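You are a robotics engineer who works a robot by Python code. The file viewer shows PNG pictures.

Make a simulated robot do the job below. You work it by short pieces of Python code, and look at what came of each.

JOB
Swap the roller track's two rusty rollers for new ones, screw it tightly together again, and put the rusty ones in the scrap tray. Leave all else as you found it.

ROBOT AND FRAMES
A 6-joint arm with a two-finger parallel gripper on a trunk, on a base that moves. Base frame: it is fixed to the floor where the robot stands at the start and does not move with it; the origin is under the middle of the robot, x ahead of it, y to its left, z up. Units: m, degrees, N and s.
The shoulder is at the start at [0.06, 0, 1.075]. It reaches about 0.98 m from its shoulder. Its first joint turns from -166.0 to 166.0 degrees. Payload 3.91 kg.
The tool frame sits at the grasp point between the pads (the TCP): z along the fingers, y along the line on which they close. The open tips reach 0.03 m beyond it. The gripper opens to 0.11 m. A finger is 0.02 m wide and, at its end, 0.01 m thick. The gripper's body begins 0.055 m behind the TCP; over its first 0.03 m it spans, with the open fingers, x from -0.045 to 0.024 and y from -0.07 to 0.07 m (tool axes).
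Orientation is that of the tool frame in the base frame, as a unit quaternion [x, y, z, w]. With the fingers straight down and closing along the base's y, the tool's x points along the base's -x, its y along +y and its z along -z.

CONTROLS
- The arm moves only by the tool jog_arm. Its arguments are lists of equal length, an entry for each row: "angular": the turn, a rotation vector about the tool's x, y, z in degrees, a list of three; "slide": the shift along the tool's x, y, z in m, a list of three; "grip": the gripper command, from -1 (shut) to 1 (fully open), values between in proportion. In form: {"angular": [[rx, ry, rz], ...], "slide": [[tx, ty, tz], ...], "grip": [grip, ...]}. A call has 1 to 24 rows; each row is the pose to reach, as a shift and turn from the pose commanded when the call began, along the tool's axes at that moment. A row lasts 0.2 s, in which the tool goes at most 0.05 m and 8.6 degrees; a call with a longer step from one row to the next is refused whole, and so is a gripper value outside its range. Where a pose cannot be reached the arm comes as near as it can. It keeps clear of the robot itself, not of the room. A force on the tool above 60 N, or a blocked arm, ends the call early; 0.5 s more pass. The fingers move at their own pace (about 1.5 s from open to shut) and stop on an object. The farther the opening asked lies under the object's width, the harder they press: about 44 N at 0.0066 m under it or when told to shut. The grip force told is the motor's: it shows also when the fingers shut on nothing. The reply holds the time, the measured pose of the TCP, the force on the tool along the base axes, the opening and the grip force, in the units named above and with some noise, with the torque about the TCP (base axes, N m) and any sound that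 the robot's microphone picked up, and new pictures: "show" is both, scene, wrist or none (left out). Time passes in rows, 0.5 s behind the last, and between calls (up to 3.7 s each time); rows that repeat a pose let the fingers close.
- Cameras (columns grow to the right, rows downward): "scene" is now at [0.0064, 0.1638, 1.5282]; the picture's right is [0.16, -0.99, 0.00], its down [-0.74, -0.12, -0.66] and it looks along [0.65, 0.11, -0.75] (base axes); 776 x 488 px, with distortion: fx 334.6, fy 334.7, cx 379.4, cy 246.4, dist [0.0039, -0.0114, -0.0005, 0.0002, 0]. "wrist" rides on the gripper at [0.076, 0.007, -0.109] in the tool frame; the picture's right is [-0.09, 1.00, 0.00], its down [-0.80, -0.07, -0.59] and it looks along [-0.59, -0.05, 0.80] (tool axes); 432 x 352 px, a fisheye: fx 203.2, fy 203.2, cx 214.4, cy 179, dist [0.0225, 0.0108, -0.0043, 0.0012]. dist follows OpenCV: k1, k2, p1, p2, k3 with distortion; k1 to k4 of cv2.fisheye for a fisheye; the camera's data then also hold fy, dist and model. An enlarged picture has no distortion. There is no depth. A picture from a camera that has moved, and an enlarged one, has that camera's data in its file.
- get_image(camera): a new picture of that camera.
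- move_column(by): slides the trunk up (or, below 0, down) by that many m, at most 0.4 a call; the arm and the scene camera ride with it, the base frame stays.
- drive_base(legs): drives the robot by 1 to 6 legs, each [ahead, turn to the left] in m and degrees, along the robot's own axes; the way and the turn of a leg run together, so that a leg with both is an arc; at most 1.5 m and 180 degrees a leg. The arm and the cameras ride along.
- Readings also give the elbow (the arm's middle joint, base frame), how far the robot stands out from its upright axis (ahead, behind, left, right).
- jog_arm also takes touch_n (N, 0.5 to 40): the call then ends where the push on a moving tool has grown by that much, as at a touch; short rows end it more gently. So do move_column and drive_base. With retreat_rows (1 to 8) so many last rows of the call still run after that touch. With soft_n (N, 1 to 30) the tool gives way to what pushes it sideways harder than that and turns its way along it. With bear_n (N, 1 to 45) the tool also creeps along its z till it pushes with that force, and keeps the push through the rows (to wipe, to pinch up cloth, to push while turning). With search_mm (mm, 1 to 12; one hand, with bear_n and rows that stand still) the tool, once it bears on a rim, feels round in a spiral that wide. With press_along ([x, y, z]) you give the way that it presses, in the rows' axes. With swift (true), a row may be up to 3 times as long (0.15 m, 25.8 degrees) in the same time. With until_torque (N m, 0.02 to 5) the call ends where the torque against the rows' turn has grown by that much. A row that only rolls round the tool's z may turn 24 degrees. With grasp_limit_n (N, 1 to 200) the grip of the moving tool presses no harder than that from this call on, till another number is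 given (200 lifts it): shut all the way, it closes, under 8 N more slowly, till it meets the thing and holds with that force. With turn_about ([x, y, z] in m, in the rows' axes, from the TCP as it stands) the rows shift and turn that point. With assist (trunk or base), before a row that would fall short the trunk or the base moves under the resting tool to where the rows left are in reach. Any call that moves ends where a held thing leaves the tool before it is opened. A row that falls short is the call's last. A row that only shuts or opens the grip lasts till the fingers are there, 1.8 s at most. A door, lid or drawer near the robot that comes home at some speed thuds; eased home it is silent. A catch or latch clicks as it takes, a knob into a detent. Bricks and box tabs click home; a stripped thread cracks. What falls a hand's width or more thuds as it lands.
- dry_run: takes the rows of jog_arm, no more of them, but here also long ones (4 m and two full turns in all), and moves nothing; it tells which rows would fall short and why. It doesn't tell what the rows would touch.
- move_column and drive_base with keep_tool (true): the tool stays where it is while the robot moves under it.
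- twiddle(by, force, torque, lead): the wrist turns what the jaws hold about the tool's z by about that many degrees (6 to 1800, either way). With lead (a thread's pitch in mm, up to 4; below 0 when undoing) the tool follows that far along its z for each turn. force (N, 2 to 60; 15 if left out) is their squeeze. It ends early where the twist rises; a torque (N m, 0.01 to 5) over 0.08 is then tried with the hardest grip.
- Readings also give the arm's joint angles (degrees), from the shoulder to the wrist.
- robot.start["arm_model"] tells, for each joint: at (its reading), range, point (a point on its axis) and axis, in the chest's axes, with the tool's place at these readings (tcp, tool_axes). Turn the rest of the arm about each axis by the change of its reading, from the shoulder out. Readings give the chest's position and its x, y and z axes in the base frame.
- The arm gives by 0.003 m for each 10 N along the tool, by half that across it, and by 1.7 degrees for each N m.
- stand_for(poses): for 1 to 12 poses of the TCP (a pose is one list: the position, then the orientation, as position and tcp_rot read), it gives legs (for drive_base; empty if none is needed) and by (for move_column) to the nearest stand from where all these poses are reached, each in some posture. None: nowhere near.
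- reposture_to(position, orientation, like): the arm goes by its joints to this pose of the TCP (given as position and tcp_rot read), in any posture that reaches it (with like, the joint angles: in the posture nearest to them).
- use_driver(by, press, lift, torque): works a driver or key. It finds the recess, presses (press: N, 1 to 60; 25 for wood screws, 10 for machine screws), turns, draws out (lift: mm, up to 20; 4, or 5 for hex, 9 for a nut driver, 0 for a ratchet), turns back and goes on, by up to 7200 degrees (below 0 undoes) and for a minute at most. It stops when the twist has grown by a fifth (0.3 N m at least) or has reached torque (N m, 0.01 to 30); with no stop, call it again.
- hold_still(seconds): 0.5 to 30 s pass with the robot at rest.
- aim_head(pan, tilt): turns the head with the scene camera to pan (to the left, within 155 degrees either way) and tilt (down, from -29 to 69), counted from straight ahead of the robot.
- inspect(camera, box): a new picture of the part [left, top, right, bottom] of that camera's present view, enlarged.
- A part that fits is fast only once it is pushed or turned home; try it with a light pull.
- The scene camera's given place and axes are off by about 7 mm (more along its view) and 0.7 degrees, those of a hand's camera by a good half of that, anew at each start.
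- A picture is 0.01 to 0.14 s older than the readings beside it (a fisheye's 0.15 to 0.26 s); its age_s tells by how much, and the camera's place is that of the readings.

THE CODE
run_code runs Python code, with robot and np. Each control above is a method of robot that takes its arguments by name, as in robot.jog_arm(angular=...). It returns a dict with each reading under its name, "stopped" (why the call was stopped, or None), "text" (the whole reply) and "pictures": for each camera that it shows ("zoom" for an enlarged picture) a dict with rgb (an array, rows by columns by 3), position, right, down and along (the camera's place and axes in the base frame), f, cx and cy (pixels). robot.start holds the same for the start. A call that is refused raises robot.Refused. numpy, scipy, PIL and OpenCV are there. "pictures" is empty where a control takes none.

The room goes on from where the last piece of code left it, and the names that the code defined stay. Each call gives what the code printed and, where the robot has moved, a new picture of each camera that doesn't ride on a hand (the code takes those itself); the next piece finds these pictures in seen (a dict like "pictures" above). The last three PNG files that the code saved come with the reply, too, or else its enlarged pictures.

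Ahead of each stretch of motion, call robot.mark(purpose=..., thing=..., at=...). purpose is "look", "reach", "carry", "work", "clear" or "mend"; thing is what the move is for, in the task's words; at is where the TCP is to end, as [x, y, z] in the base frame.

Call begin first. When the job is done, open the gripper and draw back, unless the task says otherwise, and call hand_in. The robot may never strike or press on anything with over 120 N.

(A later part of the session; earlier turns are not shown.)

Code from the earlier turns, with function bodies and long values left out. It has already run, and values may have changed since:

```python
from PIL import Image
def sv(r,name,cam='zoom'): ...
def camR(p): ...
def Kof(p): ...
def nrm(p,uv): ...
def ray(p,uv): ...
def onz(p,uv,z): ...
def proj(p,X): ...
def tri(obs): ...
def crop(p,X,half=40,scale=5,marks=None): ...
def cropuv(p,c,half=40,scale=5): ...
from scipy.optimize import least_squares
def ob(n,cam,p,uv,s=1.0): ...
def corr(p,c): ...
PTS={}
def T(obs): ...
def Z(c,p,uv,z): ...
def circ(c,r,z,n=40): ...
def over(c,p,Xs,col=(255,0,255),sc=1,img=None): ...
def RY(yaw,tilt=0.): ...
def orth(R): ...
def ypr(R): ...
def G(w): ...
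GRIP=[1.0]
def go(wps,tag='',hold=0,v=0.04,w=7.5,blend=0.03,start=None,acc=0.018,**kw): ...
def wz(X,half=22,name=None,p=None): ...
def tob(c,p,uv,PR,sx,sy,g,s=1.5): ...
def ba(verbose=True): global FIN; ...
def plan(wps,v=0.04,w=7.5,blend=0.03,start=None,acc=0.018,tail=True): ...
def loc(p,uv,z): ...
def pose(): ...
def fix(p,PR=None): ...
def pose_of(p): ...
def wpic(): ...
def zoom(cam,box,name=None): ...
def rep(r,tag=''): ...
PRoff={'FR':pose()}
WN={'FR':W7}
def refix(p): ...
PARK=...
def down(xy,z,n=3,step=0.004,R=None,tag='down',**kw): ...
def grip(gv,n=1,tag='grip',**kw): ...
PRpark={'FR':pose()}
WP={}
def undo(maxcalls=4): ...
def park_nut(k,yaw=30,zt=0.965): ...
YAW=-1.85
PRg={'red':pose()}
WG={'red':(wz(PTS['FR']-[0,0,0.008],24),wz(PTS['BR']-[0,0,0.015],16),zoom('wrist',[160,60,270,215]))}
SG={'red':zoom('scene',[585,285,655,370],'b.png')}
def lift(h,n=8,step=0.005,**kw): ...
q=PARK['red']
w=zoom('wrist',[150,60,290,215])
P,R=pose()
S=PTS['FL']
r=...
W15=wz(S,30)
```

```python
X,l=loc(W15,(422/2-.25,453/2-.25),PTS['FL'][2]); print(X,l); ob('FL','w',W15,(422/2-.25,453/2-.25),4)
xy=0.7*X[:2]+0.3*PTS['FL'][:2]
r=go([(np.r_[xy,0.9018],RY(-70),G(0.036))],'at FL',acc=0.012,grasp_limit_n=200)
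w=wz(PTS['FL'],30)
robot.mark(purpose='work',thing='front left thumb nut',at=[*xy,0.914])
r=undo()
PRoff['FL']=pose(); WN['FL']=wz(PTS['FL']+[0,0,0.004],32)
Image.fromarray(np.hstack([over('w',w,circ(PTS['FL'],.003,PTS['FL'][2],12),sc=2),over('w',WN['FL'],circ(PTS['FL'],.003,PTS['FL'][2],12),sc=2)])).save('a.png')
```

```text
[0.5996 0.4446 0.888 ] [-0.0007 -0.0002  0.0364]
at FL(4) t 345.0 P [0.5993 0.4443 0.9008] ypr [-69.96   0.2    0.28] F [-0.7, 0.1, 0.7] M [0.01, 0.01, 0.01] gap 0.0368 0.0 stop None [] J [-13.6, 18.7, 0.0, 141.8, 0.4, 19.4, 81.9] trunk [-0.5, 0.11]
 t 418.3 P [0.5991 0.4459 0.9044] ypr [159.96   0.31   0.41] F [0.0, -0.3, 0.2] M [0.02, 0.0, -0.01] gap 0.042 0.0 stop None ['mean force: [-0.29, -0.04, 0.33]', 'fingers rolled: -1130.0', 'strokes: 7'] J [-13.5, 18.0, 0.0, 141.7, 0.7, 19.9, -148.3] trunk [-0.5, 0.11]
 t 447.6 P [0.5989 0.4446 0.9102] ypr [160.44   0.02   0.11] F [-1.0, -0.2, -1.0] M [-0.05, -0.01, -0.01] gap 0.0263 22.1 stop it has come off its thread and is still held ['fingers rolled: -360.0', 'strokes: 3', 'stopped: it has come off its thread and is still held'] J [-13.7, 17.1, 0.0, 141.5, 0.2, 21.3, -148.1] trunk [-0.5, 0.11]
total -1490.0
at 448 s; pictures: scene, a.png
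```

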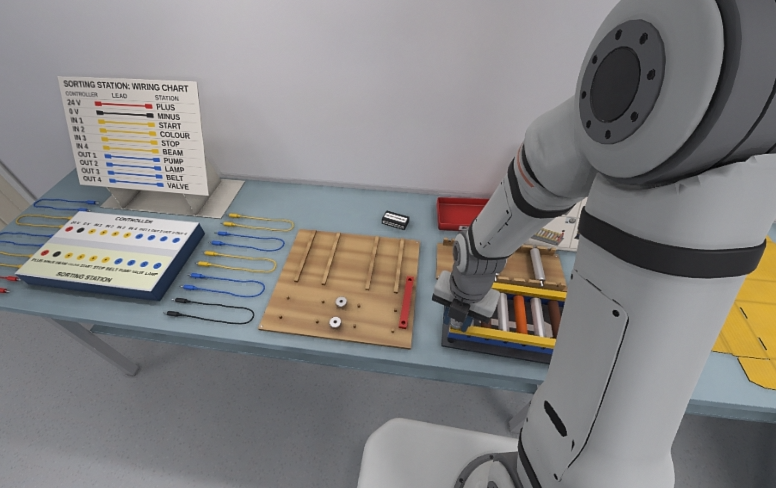

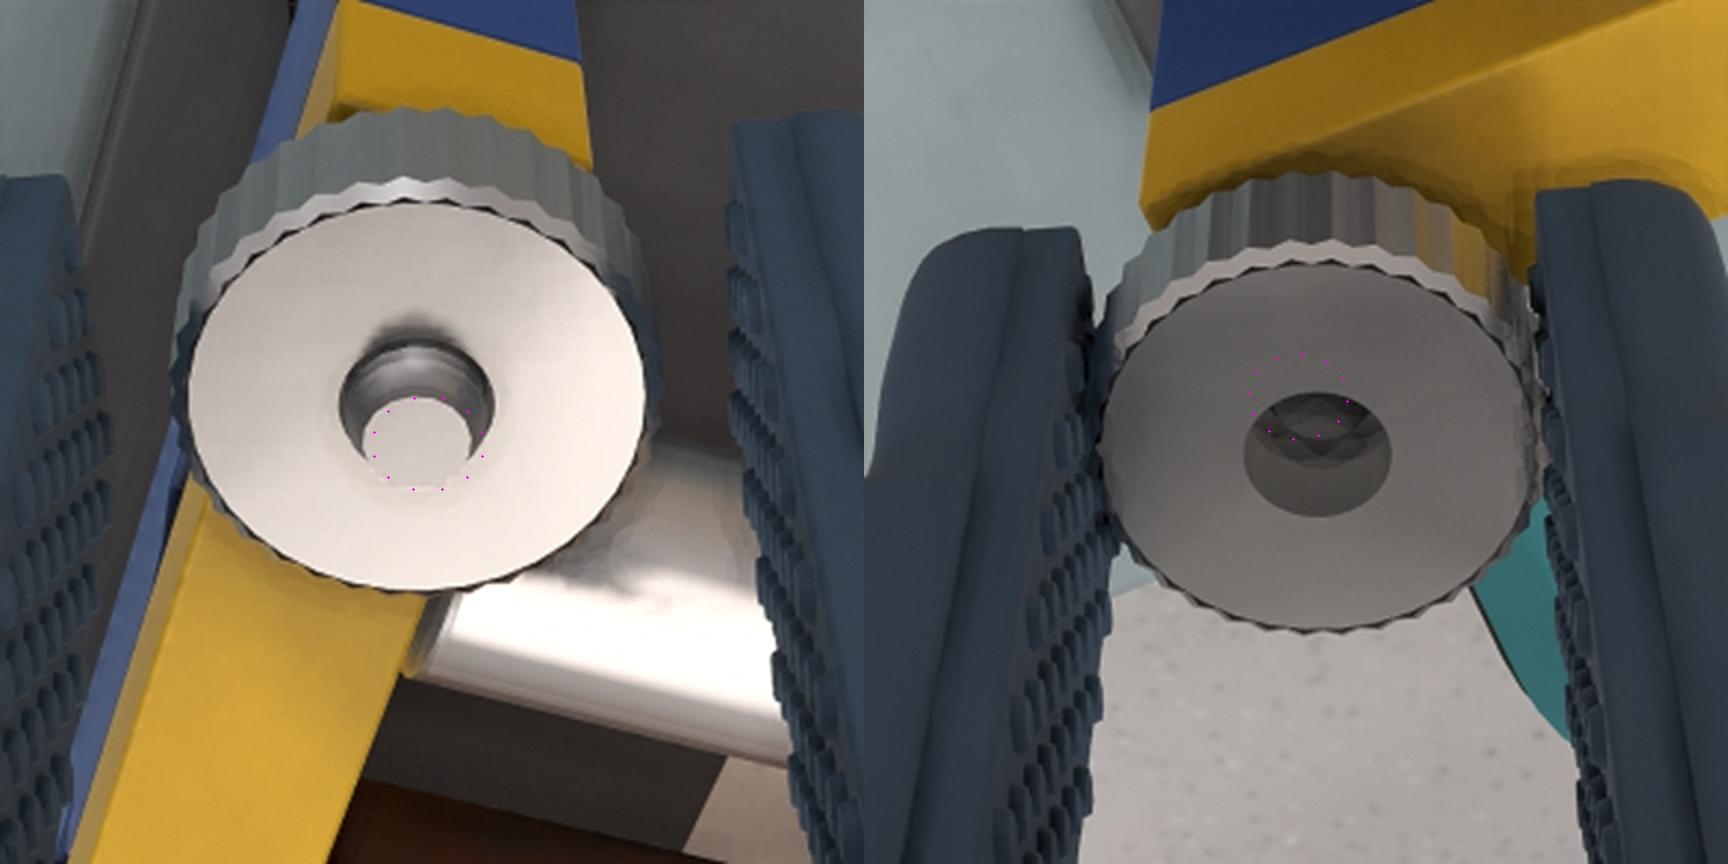

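```python
def park_nut(k,yaw=30,zt=0.965,ymid=None):
    P,R=pose(); GRIP[0]=-1
    robot.mark(purpose='carry',thing='thumb nut',at=[*PARK[k],0.841])
    q=PARK[k]; mid=np.r_[q[0]+(P[0]-q[0])*0.3,q[1]-(q[1]-P[1])*0.3,zt]
    y0=ypr(R)[0]; y0=y0+360 if y0<-90 else y0
    go([(P+[0,0,0.016],None,None),(np.r_[P[:2],zt],None,None),(mid,RY(y0+(yaw-y0)*0.65),None),([*q,0.89],RY(yaw),None),([*q,0.853],None,None)],'carry',v=0.045,w=8,blend=0.03,grasp_limit_n=20)
    r=down(q,0.833,n=2.5,step=0.003); assert r['stopped']
    PRpark[k]=pose()
    robot.mark(purpose='clear',thing='thumb nut',at=[*q,0.90])
    grip(G(0.042)); P,R=pose(); WP[k]=wz(np.r_[P[:2],P[2]-0.02],32)
park_nut('FL',yaw=85,zt=0.945)
P,R=pose(); S=PTS['BL']
robot.mark(purpose='reach',thing='back left thumb nut',at=(S+[0,0,0.014]).tolist())
r=go([(P+[0,0,0.04],None,None),([0.64,0.56,0.94],RY(50),None),(S+[-0.005,0.01,0.064],RY(0),None),(S+[0,0,0.036],None,None)],'to BL',v=0.045,w=8)
W16=wz(S,30)
Image.fromarray(np.hstack([np.array(Image.fromarray(WP['FL']['rgb']).resize((864,864),Image.BICUBIC)),over('w',W16,circ(S,.003,S[2],12),sc=2)])).save('a.png')
```

```text
carry(15) t 450.9 P [0.6013 0.6224 0.8511] ypr [85.38 -0.17 -0.16] F [-0.4, 0.5, 0.0] M [-0.01, 0.01, -0.01] gap 0.0263 21.8 stop None [] J [-39.2, 32.2, 0.0, 128.3, -0.5, 19.7, -46.8] trunk [-0.5, 0.11]
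down t 452.9 P [0.6013 0.6249 0.8393] ypr [85.38 -0.08 -0.08] F [1.2, -0.5, 1.0] M [0.01, -0.02, 0.01] gap 0.0263 21.5 stop stopped in row 7: the force on the tool changed by as much as was asked; the commanded pose now lies on the row's line, as far along as the tool got ["stopped in row 7: the force on the tool changed by as much as was asked; the commanded pose now lies on the row's line, as far along as the tool got"] J [-39.4, 34.2, 0.0, 128.1, -0.5, 18.0, -46.6] trunk [-0.5, 0.11]
grip t 453.5 P [0.5993 0.6251 0.8378] ypr [84.81  0.07 -0.25] F [-0.6, 0.0, -0.1] M [0.0, 0.0, 0.01] gap 0.0413 0.1 stop None ['mean force: [-0.09, 0.22, 0.29]'] J [-39.5, 34.2, 0.0, 128.2, -0.5, 17.8, -46.0] trunk [-0.5, 0.11]
to BL(16) t 457.0 P [0.7257 0.4395 0.9241] ypr [ 0.23 -0.12  0.23] F [-0.6, 0.7, -0.2] M [0.03, -0.01, 0.0] gap 0.0413 0.1 stop None [] J [-9.5, 26.3, 0.0, 120.3, 0.3, 33.5, 7.9] trunk [-0.5, 0.11]
at 457 s; pictures: scene, a.png
```

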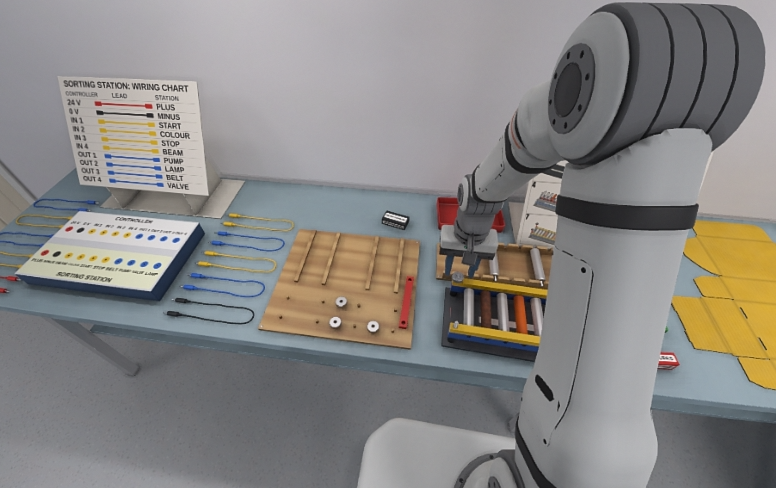

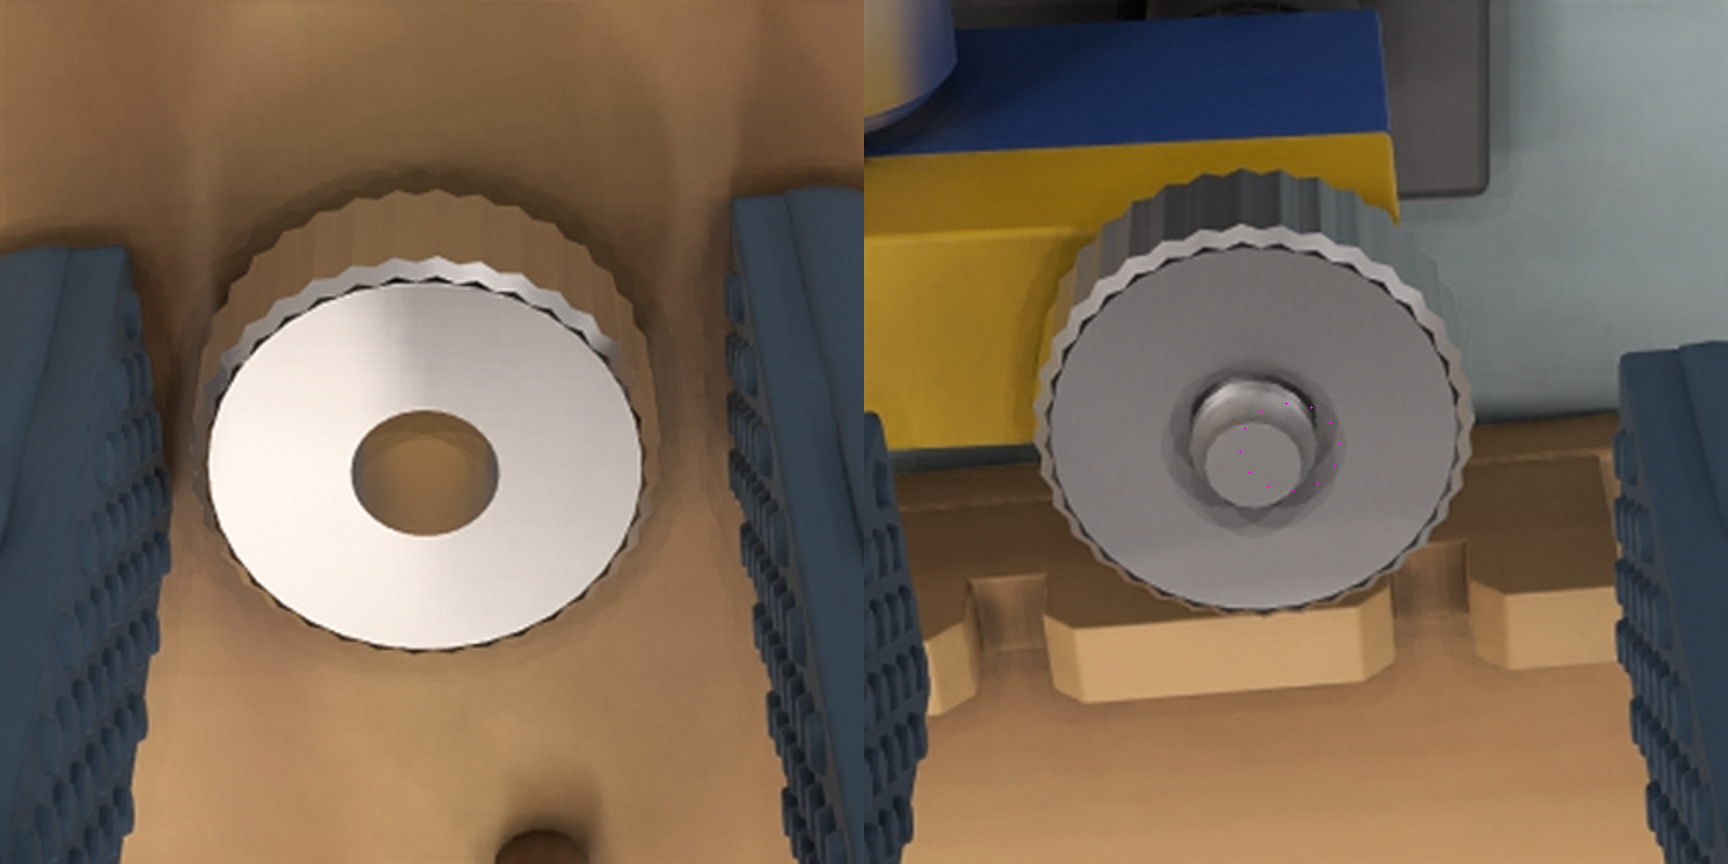

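```python
X,l=loc(W16,(389/2-.25,464/2-.25),PTS['BL'][2]); print(X,l); ob('BL','w',W16,(389/2-.25,464/2-.25),6)
xy=X[:2]
r=go([(np.r_[xy,0.9022],RY(0),G(0.036))],'at BL',acc=0.012,grasp_limit_n=200)
w=wz(PTS['BL'],30)
P,R=pose(); print(proj(corr(w,'w'),np.r_[P[:2],0.888])*2)
Image.fromarray(over('w',w,circ(P,.003,PTS['BL'][2],12),sc=2)).save('a.png')
```

```text
[0.7249 0.4393 0.888 ] [ 0.0007 -0.0003  0.0361]
at BL(4) t 458.1 P [0.7235 0.4397 0.9021] ypr [ 0.23 -0.12  0.23] F [0.2, 0.7, 0.7] M [0.02, 0.0, 0.03] gap 0.0367 0.0 stop None [] J [-9.5, 28.9, 0.0, 120.7, 0.3, 30.6, 7.8] trunk [-0.5, 0.11]
[[393.1923 427.2232]]
at 458 s; pictures: scene, a.png
```

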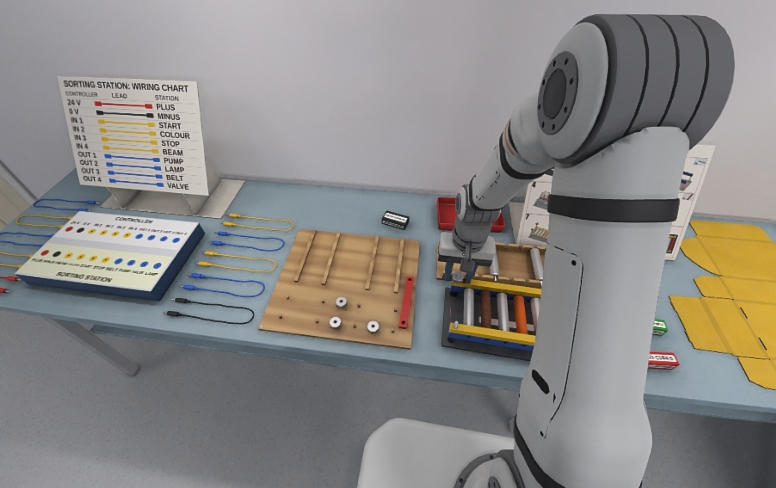

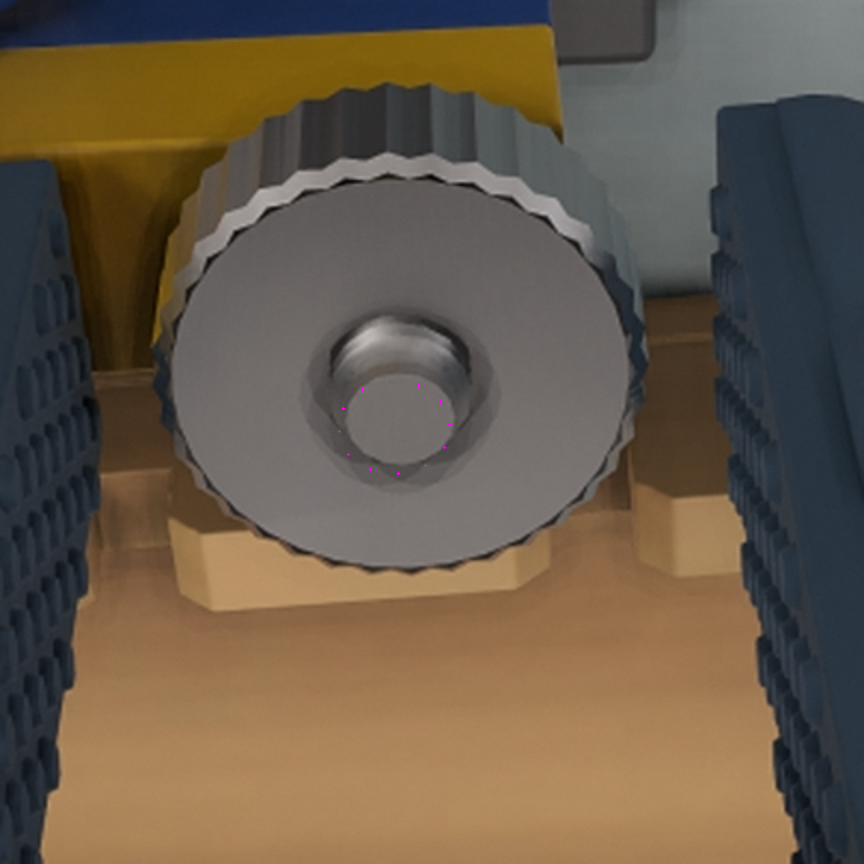

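```python
robot.mark(purpose='work',thing='back left thumb nut',at=[*xy,0.914])
r=undo()
PRoff['BL']=pose(); WN['BL']=wz(PTS['BL']+[0,0,0.004],32)
Image.fromarray(over('w',WN['BL'],circ(PTS['BL'],.003,PTS['BL'][2],12),sc=2)).save('a.png')
```

```text
t 531.4 P [0.7228 0.4405 0.9077] ypr [159.49   0.15   0.21] F [-0.4, 0.8, -0.2] M [-0.03, -0.01, 0.0] gap 0.0423 0.0 stop None ['mean force: [-0.24, -0.21, -0.2]', 'fingers rolled: -1060.0', 'strokes: 7'] J [-9.6, 28.1, 0.0, 120.9, 0.3, 30.8, -151.3] trunk [-0.5, 0.11]
 t 573.6 P [0.7228 0.4393 0.9149] ypr [159.85  -0.41   0.31] F [-0.8, -0.3, 0.1] M [-0.01, 0.0, -0.01] gap 0.027 16.2 stop it has come off its thread and is still held ['fingers rolled: -540.0', 'strokes: 4', 'stopped: it has come off its thread and is still held'] J [-9.5, 27.3, 0.0, 120.5, 0.8, 32.5, -152.1] trunk [-0.5, 0.11]
total -1600.0
at 574 s; pictures: scene, a.png
```

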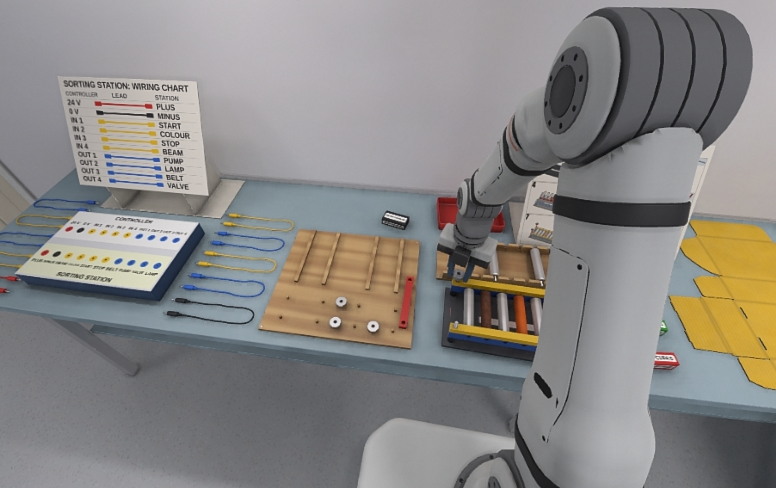

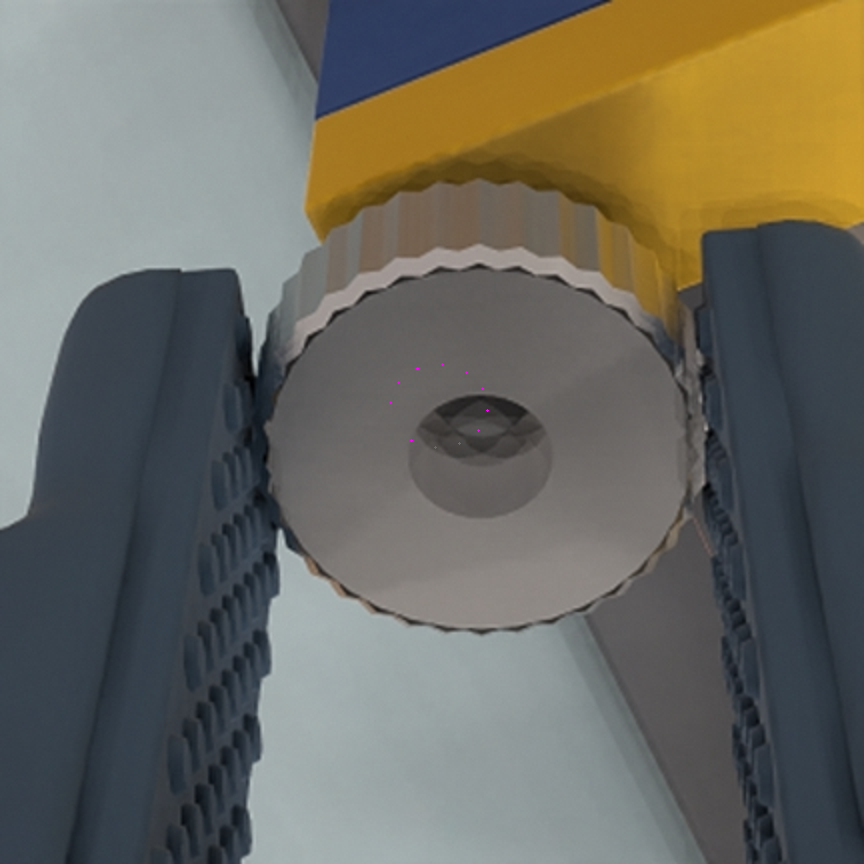

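```python
park_nut('BL',yaw=125,zt=0.948)
ba(['FR','BR','FL','BL'])
P,R=pose(); C=(PTS['BR']+PTS['BL'])/2
robot.mark(purpose='reach',thing='back yellow rail',at=[C[0],C[1],0.893])
r=go([(P+[0,0,0.04],None,None),([0.67,0.57,0.95],RY(115),None),([C[0],C[1]+0.02,0.955],RY(90+YAW),G(0.032)),([C[0],C[1],0.922],None,None)],'to back rail',v=0.045,w=8)
W17=wpic(); W18=zoom('wrist',[140,0,290,200])
Image.fromarray(W17['rgb']).resize((864,704),Image.LANCZOS).save('a.png')
Image.fromarray(np.hstack([W18['rgb'],WP['BL']['rgb']])).resize((1728,864),Image.BICUBIC).save('b.png')
sz6=zoom('scene',[440,250,570,340],'c.png')
```

```text
carry(10) t 575.8 P [0.6542 0.6247 0.8535] ypr [125.08  -0.05  -0.1 ] F [0.6, -0.4, -0.2] M [-0.02, 0.02, 0.0] gap 0.027 16.2 stop None [] J [-35.1, 35.1, 0.0, 120.6, -0.3, 24.4, -90.8] trunk [-0.5, 0.11]
down t 577.4 P [0.6568 0.6224 0.8416] ypr [125.08   0.05  -0.15] F [0.5, 0.7, 2.0] M [0.0, -0.01, 0.02] gap 0.027 16.3 stop stopped in row 5: the force on the tool changed by as much as was asked; the commanded pose now lies on the row's line, as far along as the tool got ["stopped in row 5: the force on the tool changed by as much as was asked; the commanded pose now lies on the row's line, as far along as the tool got"] J [-34.8, 36.6, 0.0, 120.3, -0.4, 23.1, -91.1] trunk [-0.5, 0.11]
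grip t 578.2 P [0.6561 0.6224 0.8424] ypr [125.08   0.05  -0.15] F [-0.2, 0.6, 0.1] M [0.01, -0.01, 0.02] gap 0.0421 0.1 stop None ['mean force: [0.34, 0.2, 0.71]'] J [-34.9, 36.6, 0.0, 120.4, -0.4, 23.0, -91.0] trunk [-0.5, 0.11]
cost 35.484341916873305 cal s [-4.3395  3.4382  9.3327] [-0.0523 -0.7895  0.231 ] w [ -0.521   -3.8656 -11.166 ] [-0.3661  0.0791 -0.0555] sd w [0.3286 0.5198 0.9008] [0.1121 0.1006 0.0636] fin [0.0094 0.0006 0.03  ]
FR [0.5892 0.1154 0.8979] [0.3 0.2 0.8]
BR [0.7131 0.1113 0.8979] [0.5 0.4 0.8]
FL [0.5999 0.4448 0.8882] [0.5 0.5 1. ]
BL [0.7239 0.441  0.8883] [0.6 0.5 1. ]
worst [('FR', 'w', 58, 2.2), ('BL', 'w', 72, 2.2), ('FR', 'w', 63, 1.6), ('FR', 'w', 68, 1.6), ('pFR', 'w', 61, 1.6), ('pFR', 'w', 65, 1.3)] tool [0.9 0.2 1.1 0.3 0.4 1.6 2.4 1.1 1.3]
to back rail(14) t 581.6 P [0.7187 0.2766 0.9219] ypr [87.89  0.17  0.16] F [0.1, -0.4, 0.1] M [-0.03, -0.01, 0.0] gap 0.0322 0.1 stop None [] J [11.6, 26.5, 0.0, 120.5, 0.3, 32.9, -100.9] trunk [-0.5, 0.11]
at 582 s; pictures: scene, a.png, b.png, c.png
```

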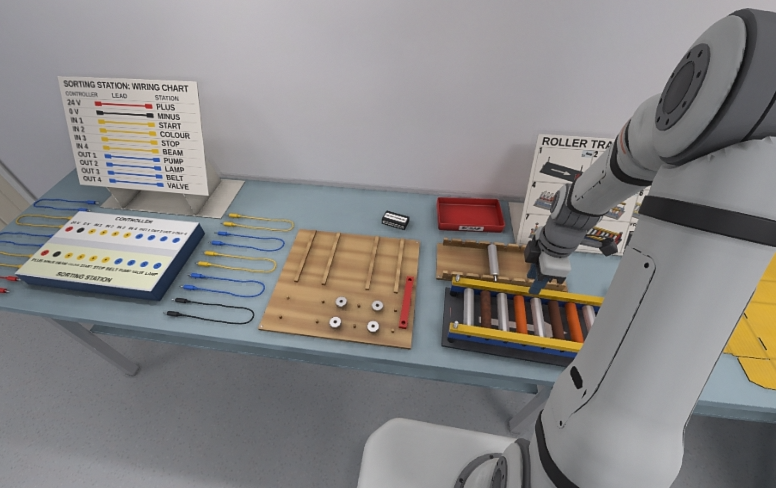

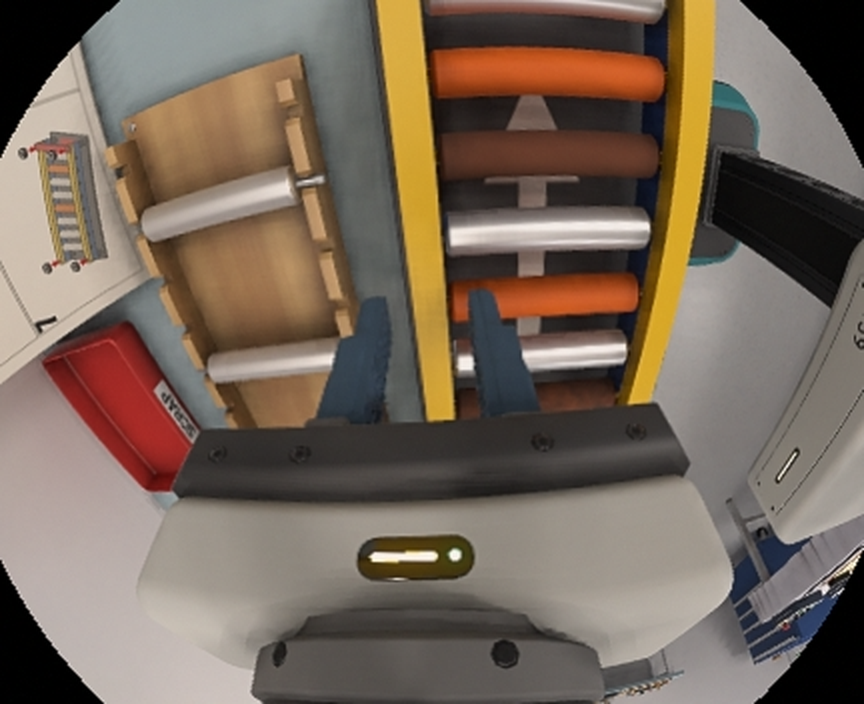

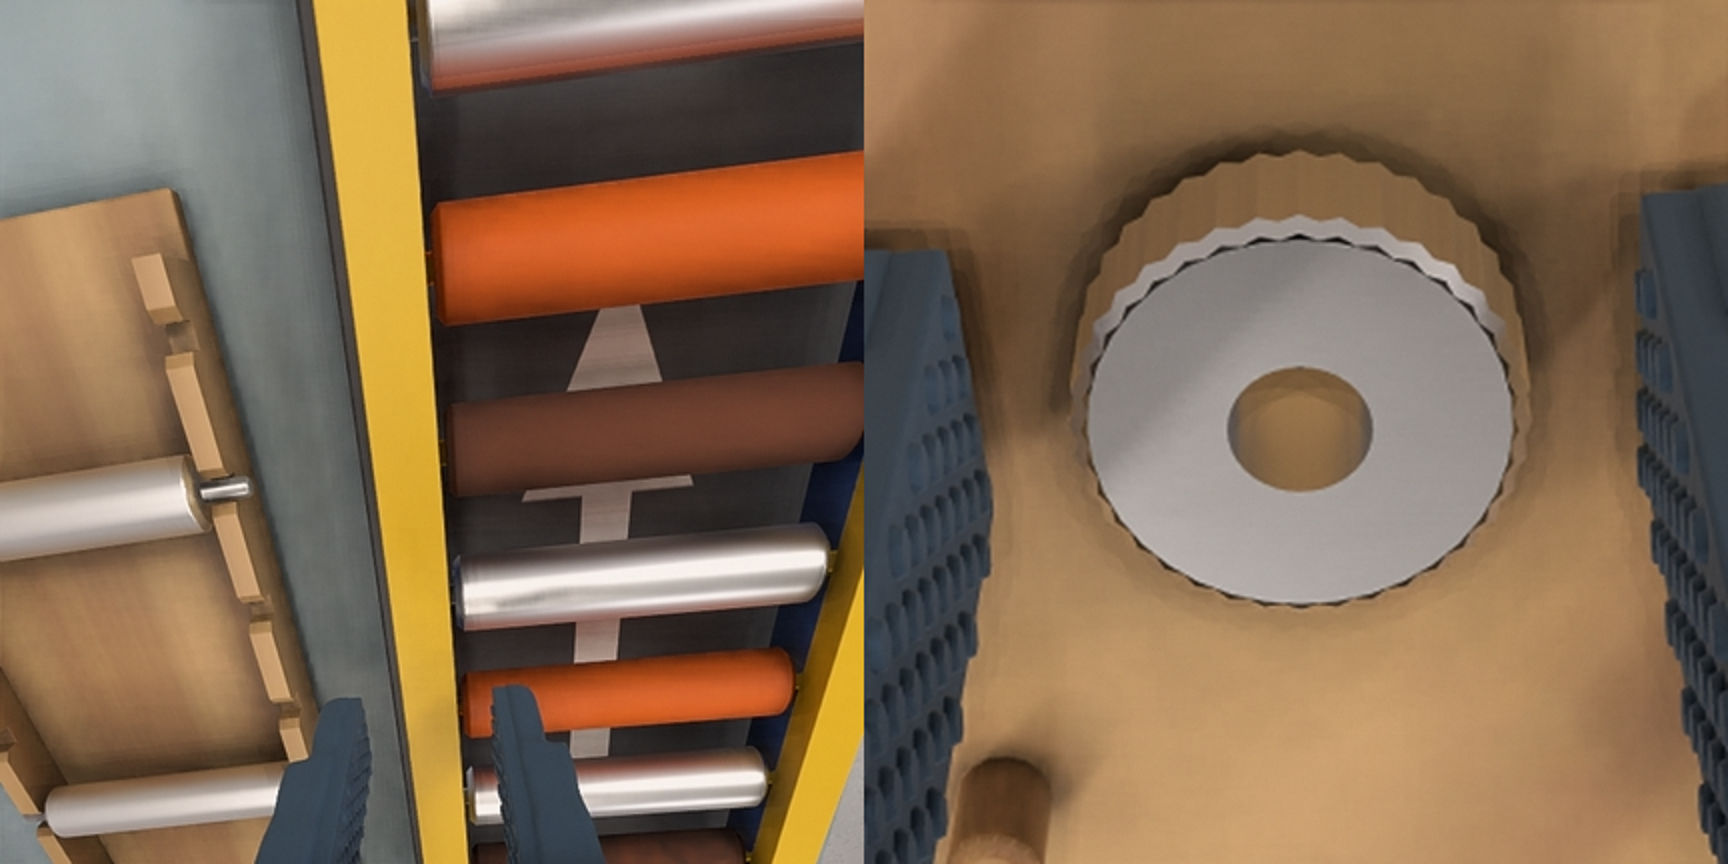

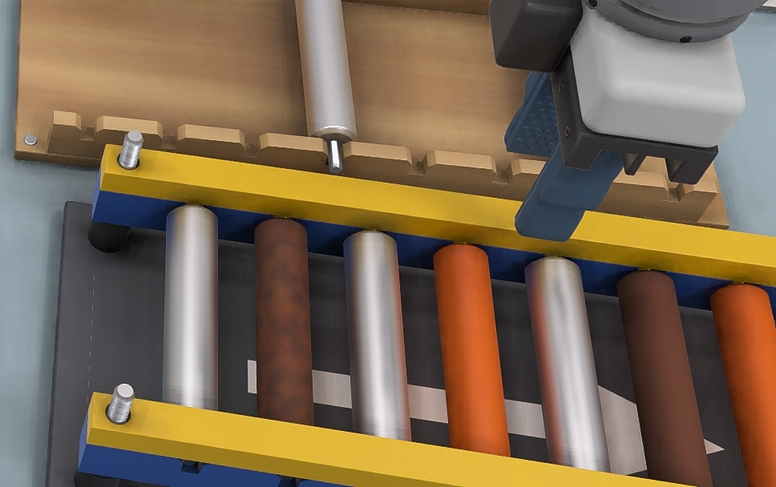

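```python
O=np.mean([PTS[k] for k in('FR','BR','FL','BL')],0); O[2]=0
ux=np.array([np.cos(np.radians(YAW)),np.sin(np.radians(YAW)),0]); uy=np.array([-ux[1],ux[0],0])
def TF(u,v,z): return O+u*ux+v*uy+np.array([0,0,z])
def inv(X): return np.array([(X-O)@ux,(X-O)@uy,X[2]])
print(O,[inv(PTS[k]) for k in('FR','BR','FL','BL')])
E=[('w',W18,(325,v/2),k) for k,vs in {7:(175,302),6:(383,478),5:(539,614),4:(660,726),3:(755,812)}.items() for v in vs]
E+=[('s',sz6,uv,k) for k,uvs in {1:[(164,300),(217,300)],2:[(256,320),(310,320)],3:[(348,340),(404,340)],4:[(443,360),(499,360)],5:[(536,370),(595,370)],6:[(632,380),(692,380)]}.items() for uv in uvs]
def fr(x):
    out=[]
    for c,p,uv,k in E:
        o,d=ray(corr(p,c),uv); n=np.cross(d,ux); n/=np.linalg.norm(n)
        out.append(abs((TF(0,x[0]-(k-4.5)*x[1],x[2])-o)@n)-x[3])
    return np.array(out)*1e3
s=least_squares(fr,[0,0.037,0.855,0.011]); print(s.x,s.fun.round(1)); RO=s.x
for uv in [(316/2,10/2),(409/2,10/2),(416/2,850/2),(466/2,850/2)]: print(inv(loc(W18,uv,0.870)[0]))
print('yellow BL corner',inv(Z('s',sz6,(107,144),0.870)),inv(Z('s',sz6,(103,173),0.870)))
for z in (0.858,0.86): print('yellow bottom',inv(Z('s',sz6,(100,189),z)))
```

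```text
[0.6565 0.2781 0.    ] [array([-0.0621, -0.1648,  0.8979]), array([ 0.0619, -0.1649,  0.8979]), array([-0.062 ,  0.1648,  0.8882]), array([0.0621, 0.165 , 0.8883])]
[0.0009 0.0379 0.8498 0.0107] [-0.1  0.2 -0.  -0.1 -0.2 -0.5 -0.5  0.3 -0.2 -0.7  0.4 -0.1 -0.   0.3  0.2  0.3 -0.2  0.1  0.3  0.2  0.   0.3]
[ 0.07   -0.1282  0.87  ]
[ 0.0543 -0.1268  0.87  ]
[0.0725 0.064  0.87  ]
[0.055  0.0655 0.87  ]
yellow BL corner [0.0697 0.1742 0.87  ] [0.0536 0.1753 0.87  ]
yellow bottom [0.0537 0.1748 0.858 ]
yellow bottom [0.0522 0.175  0.86  ]
at 582 s; pictures: none, as the robot has not moved
```

```python
def score(rgb,col):
    a=rgb.astype(float); R_,G_,B_=a[...,0],a[...,1],a[...,2]; s=R_+G_+B_+30
    if col=='y': return np.minimum((G_-B_)/s/0.30, np.clip((G_/(R_+1)-0.55)/0.2,0,2))
    if col=='r': return (R_-np.maximum(G_,B_))/s/0.40
def edges(p,col,rows,ucen,zt,frame='tool',thr=0.5):
    sc=score(p['rgb'],col); q=corr(p,'w'); P,R=p['PR']; out=[]
    for v in rows:
        u=int(ucen(v))
        if sc[v,u]<thr: continue
        a=u
        while a>0 and sc[v,a]>=thr: a-=1
        b=u
        while b<sc.shape[1]-1 and sc[v,b]>=thr: b+=1
        ua=a+(thr-sc[v,a])/(sc[v,a+1]-sc[v,a]); ub=b-(thr-sc[v,b])/(sc[v,b-1]-sc[v,b])
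        A=R.inv().apply(onz(q,(ua,v),zt)-P);B=R.inv().apply(onz(q,(ub,v),zt)-P); out.append((A,B))
    out=np.array(out); res=[]
    for j in (0,1):
        x,y=out[:,j,0],out[:,j,1]; k=np.polyfit(x,y,1)
        for _ in range(3):
            e=y-np.polyval(k,x); m=np.abs(e)<max(2*e.std(),5e-5); k=np.polyfit(x[m],y[m],1); x,y=x[m],y[m]
        res.append(k)
    res=np.array(res); print('edges ang',np.degrees(res[:,0]).round(2),'y0 mm',(res[:,1]*1e3).round(2),'-> ang',np.degrees(res[:,0].mean()).round(2),'mid',(res[:,1].mean()*1e3).round(2),'w',((res[1,1]-res[0,1])*1e3).round(2),'x range',out[:,0,0].min().round(3),out[:,0,0].max().round(3))
    return res.mean(0)
edges(WG['red'][2],'r',range(125,250,3),lambda v:190+(v-40)*0.09,0.880)
edges(WG['red_up'][1],'r',range(125,250,3),lambda v:190+(v-40)*0.09,0.913)
edges(W18,'y',list(range(3,430,4)),lambda v:181+v*0.092,0.870)
```

```text
edges ang [-0.16  0.04] y0 mm [-8.76  9.26] -> ang -0.06 mid 0.25 w 18.01 x range 0.018 0.053
edges ang [-0.17 -0.04] y0 mm [-8.66  8.91] -> ang -0.11 mid 0.12 w 17.57 x range 0.018 0.053
edges ang [-0.17 -0.31] y0 mm [-8.59  7.85] -> ang -0.24 mid -0.37 w 16.44 x range -0.065 0.129
at 582 s; pictures: none, as the robot has not moved
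```

```python
P,R=pose(); tgt=P+R.apply([0,-0.0005,0]); tgt[2]=0.8914
r=go([(tgt,RY(88.1),G(0.026))],'at back rail',acc=0.012)
grip(-1,grasp_limit_n=200)
PRg['yb']=pose(); WG['yb']=zoom('wrist',[140,0,290,200]); SG['yb']=zoom('scene',[440,255,500,300])
edges(WG['yb'],'y',list(range(3,330,4)),lambda v:181+v*0.092,0.870)
Image.fromarray(WG['yb']['rgb']).resize((864,864),Image.BICUBIC).save('a.png'); Image.fromarray(SG['yb']['rgb']).save('b.png')
```

```text
at back rail(5) t 583.0 P [0.719  0.2767 0.8905] ypr [88.22  0.08  0.08] F [-0.2, -0.5, -0.7] M [0.02, -0.02, -0.01] gap 0.026 0.0 stop None [] J [11.6, 30.2, 0.0, 120.9, 0.3, 28.8, -101.2] trunk [-0.5, 0.11]
grip t 583.8 P [0.7191 0.2764 0.8905] ypr [88.22  0.08  0.08] F [-1.3, -0.2, 0.3] M [-0.03, -0.02, 0.01] gap 0.0151 44.0 stop None ['mean force: [-0.16, -0.12, -0.03]'] J [11.7, 30.3, 0.0, 120.9, 0.3, 28.8, -101.3] trunk [-0.5, 0.11]
edges ang [0.21 0.01] y0 mm [-8.09  8.21] -> ang 0.11 mid 0.06 w 16.3 x range 0.025 0.121
at 584 s; pictures: scene, a.png, b.png
```

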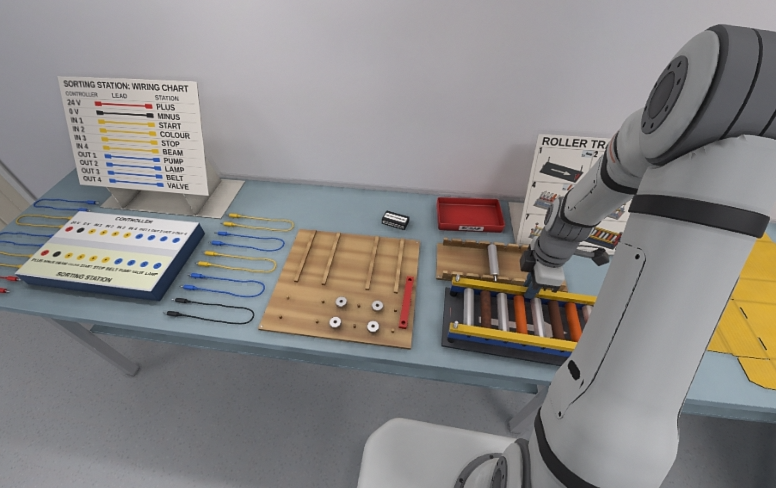

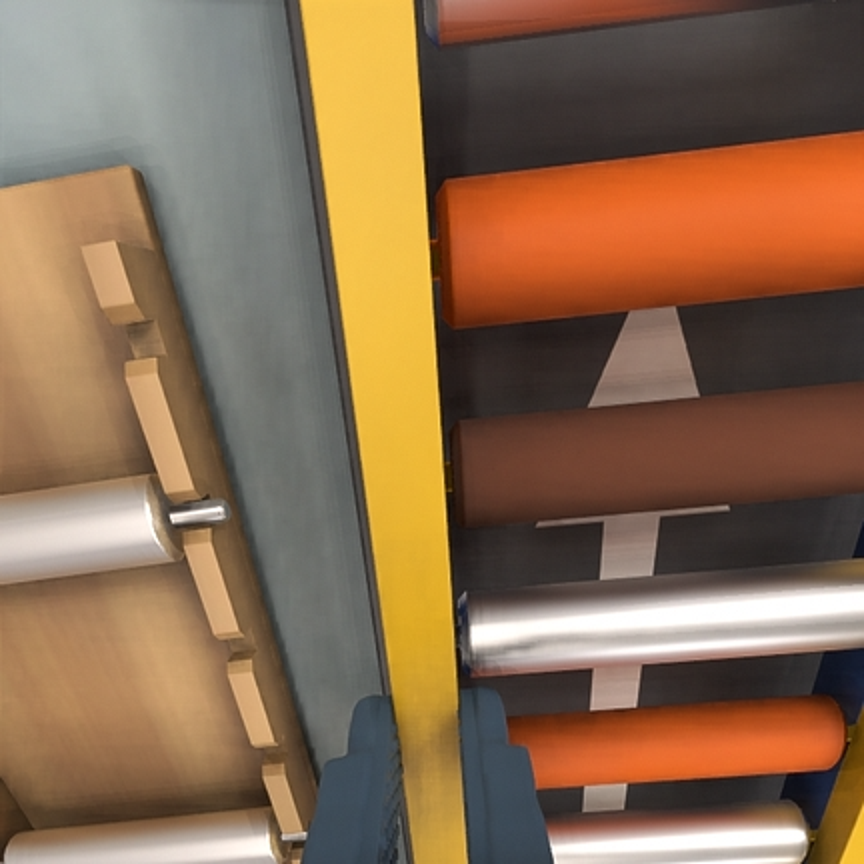

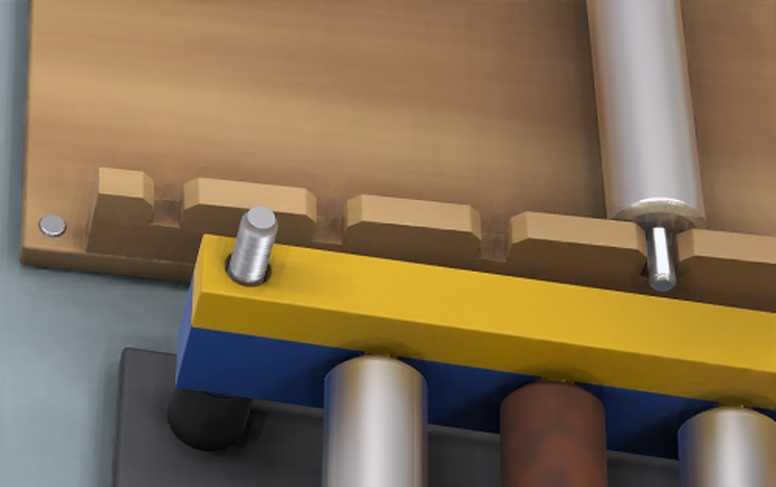

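```python
PARK['yb']=np.array([0.835,0.713]); PARK['yf']=np.array([0.785,0.713])
robot.mark(purpose='carry',thing='back yellow rail',at=[*PARK['yb'],0.848])
r=lift(0.046)
PRg['yb_up']=pose(); WG['yb_up']=zoom('wrist',[140,0,290,200]); SG['yb_up']=zoom('scene',[440,255,500,300])
edges(WG['yb_up'],'y',list(range(3,330,4)),lambda v:181+v*0.092,0.916)
Image.fromarray(WG['yb_up']['rgb']).resize((864,864),Image.BICUBIC).save('a.png'); Image.fromarray(SG['yb_up']['rgb']).save('b.png')
```

```text
lift t 586.2 P [0.7196 0.2775 0.9359] ypr [88.22  0.08  0.08] F [0.4, -0.6, -0.5] M [0.01, -0.01, 0.01] gap 0.0151 44.4 stop None [] J [11.5, 24.9, 0.0, 119.9, 0.2, 35.2, -101.0] trunk [-0.5, 0.11]
edges ang [0.15 0.12] y0 mm [-7.75  7.63] -> ang 0.13 mid -0.06 w 15.38 x range 0.025 0.121
at 586 s; pictures: scene, a.png, b.png
```

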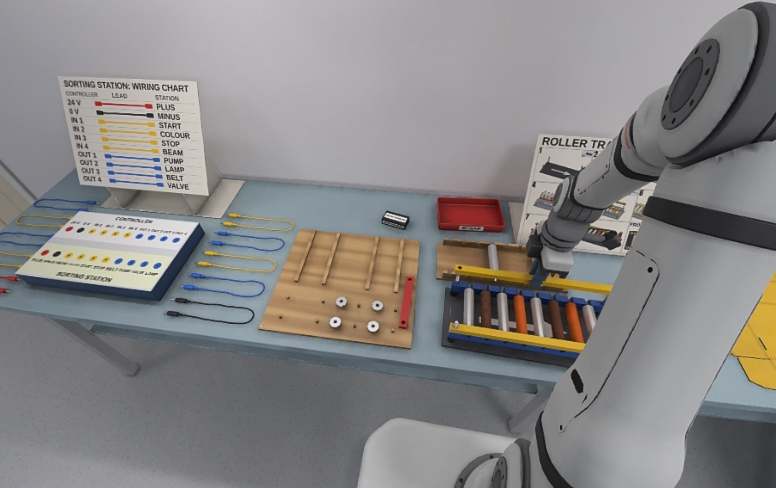

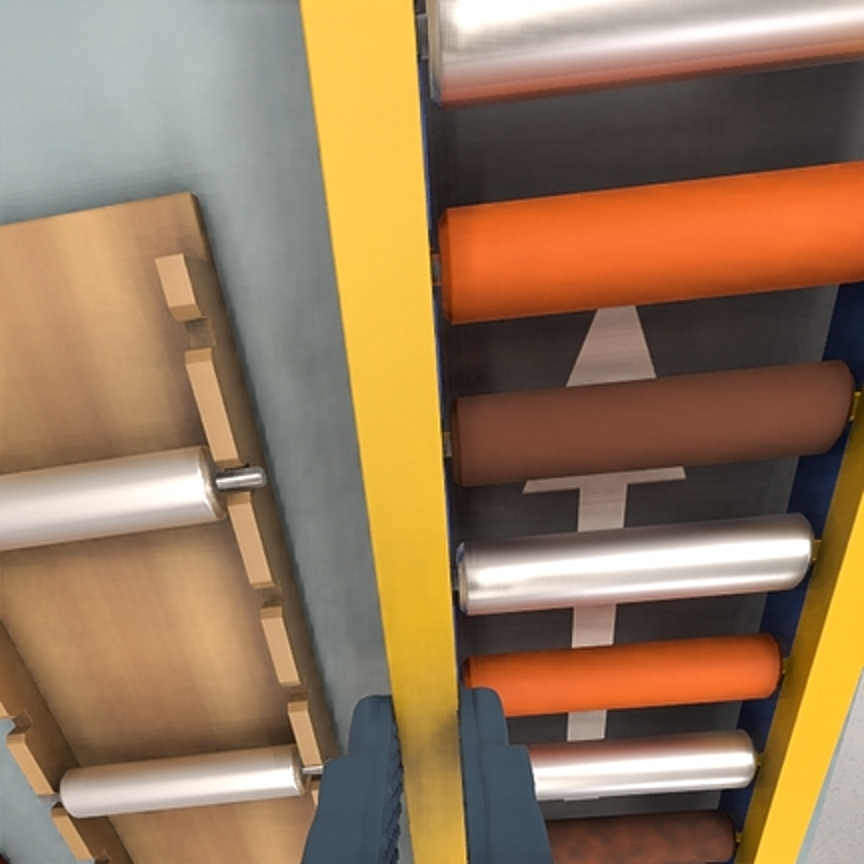

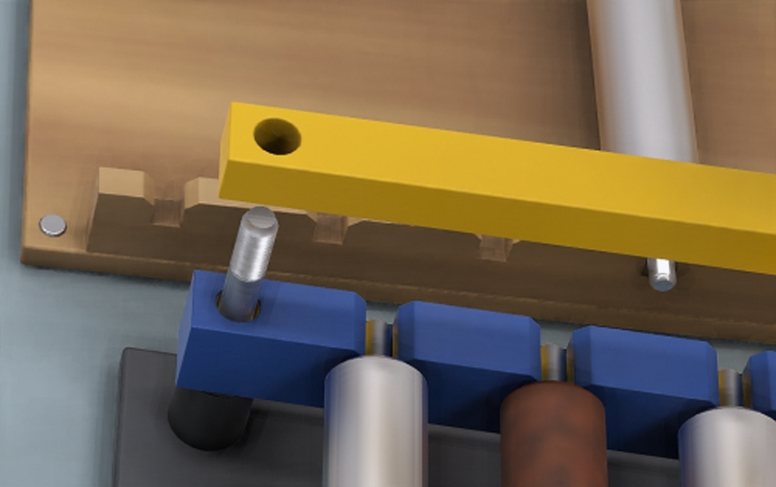

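```python
PARK['yb']=np.array([0.84,0.713]); PARK['yf']=np.array([0.79,0.713])
def park_rail(k):
    P,R=pose(); q=PARK[k]
    go([(P+[0.002,0.006,0.02],None,None),([q[0]-0.005,q[1]-0.03,0.955],None,None),([*q,0.91],None,None),([*q,0.858],None,None)],'carry',v=0.042)
    r=down(q,0.838,n=2.5,step=0.003); assert r['stopped']
    PRpark[k]=pose()
    robot.mark(purpose='clear',thing='yellow rail',at=[*q,0.9])
    grip(G(0.028)); P,R=pose(); WP[k]=zoom('wrist',[140,0,290,200])
    edges(WP[k],'y',list(range(3,330,4)),lambda v:181+v*0.092,0.827)
park_rail('yb')
P,R=pose(); C=(PTS['FR']+PTS['FL'])/2
robot.mark(purpose='reach',thing='front yellow rail',at=[C[0],C[1],0.891])
r=go([(P+[0,0,0.04],None,None),([0.80,0.64,0.95],None,None),([C[0]+0.01,C[1]+0.02,0.955],RY(90+YAW),G(0.032)),([C[0],C[1],0.918],None,None)],'to front rail',v=0.045,w=8)
W19=zoom('wrist',[140,0,290,200])
k=edges(W19,'y',list(range(3,430,4)),lambda v:181+v*0.092,0.870)
Image.fromarray(np.hstack([W19['rgb'],WP['yb']['rgb']])).resize((1728,864),Image.BICUBIC).save('b.png')
```

```text
carry(17) t 589.9 P [0.8368 0.7112 0.8588] ypr [88.22  0.08  0.08] F [-1.0, -0.2, -0.1] M [0.02, -0.02, 0.02] gap 0.0151 44.0 stop None [] J [-32.4, 53.9, 0.0, 77.5, 0.1, 48.5, -57.0] trunk [-0.5, 0.11]
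down t 591.4 P [0.8429 0.7143 0.8512] ypr [88.22  0.08  0.08] F [0.4, 0.8, -1.7] M [0.01, 0.0, -0.01] gap 0.0151 44.1 stop stopped in row 5: the force on the tool changed by as much as was asked; the commanded pose now lies on the row's line, as far along as the tool got ["stopped in row 5: the force on the tool changed by as much as was asked; the commanded pose now lies on the row's line, as far along as the tool got"] J [-32.4, 55.2, 0.0, 76.1, 0.1, 48.6, -57.0] trunk [-0.5, 0.11]
grip t 592.0 P [0.8406 0.7128 0.851 ] ypr [88.22  0.08  0.08] F [-0.3, 0.6, -1.3] M [0.01, -0.01, 0.0] gap 0.0279 0.0 stop None ['mean force: [0.03, 0.12, -0.15]'] J [-32.4, 55.2, 0.0, 76.2, 0.1, 48.5, -57.0] trunk [-0.5, 0.11]
edges ang [ 0.32 -0.17] y0 mm [-9.11  8.33] -> ang 0.07 mid -0.39 w 17.44 x range 0.023 0.122
to front rail(17) t 595.8 P [0.5959 0.2807 0.919 ] ypr [88.22 -0.08  0.08] F [0.1, -0.5, -0.6] M [0.01, -0.01, -0.01] gap 0.0322 0.1 stop None [] J [15.6, 15.9, 0.0, 140.7, 0.3, 23.5, -105.3] trunk [-0.5, 0.11]
edges ang [0.22 0.01] y0 mm [-5.86 10.7 ] -> ang 0.12 mid 2.42 w 16.55 x range -0.063 0.128
at 596 s; pictures: scene, b.png
```

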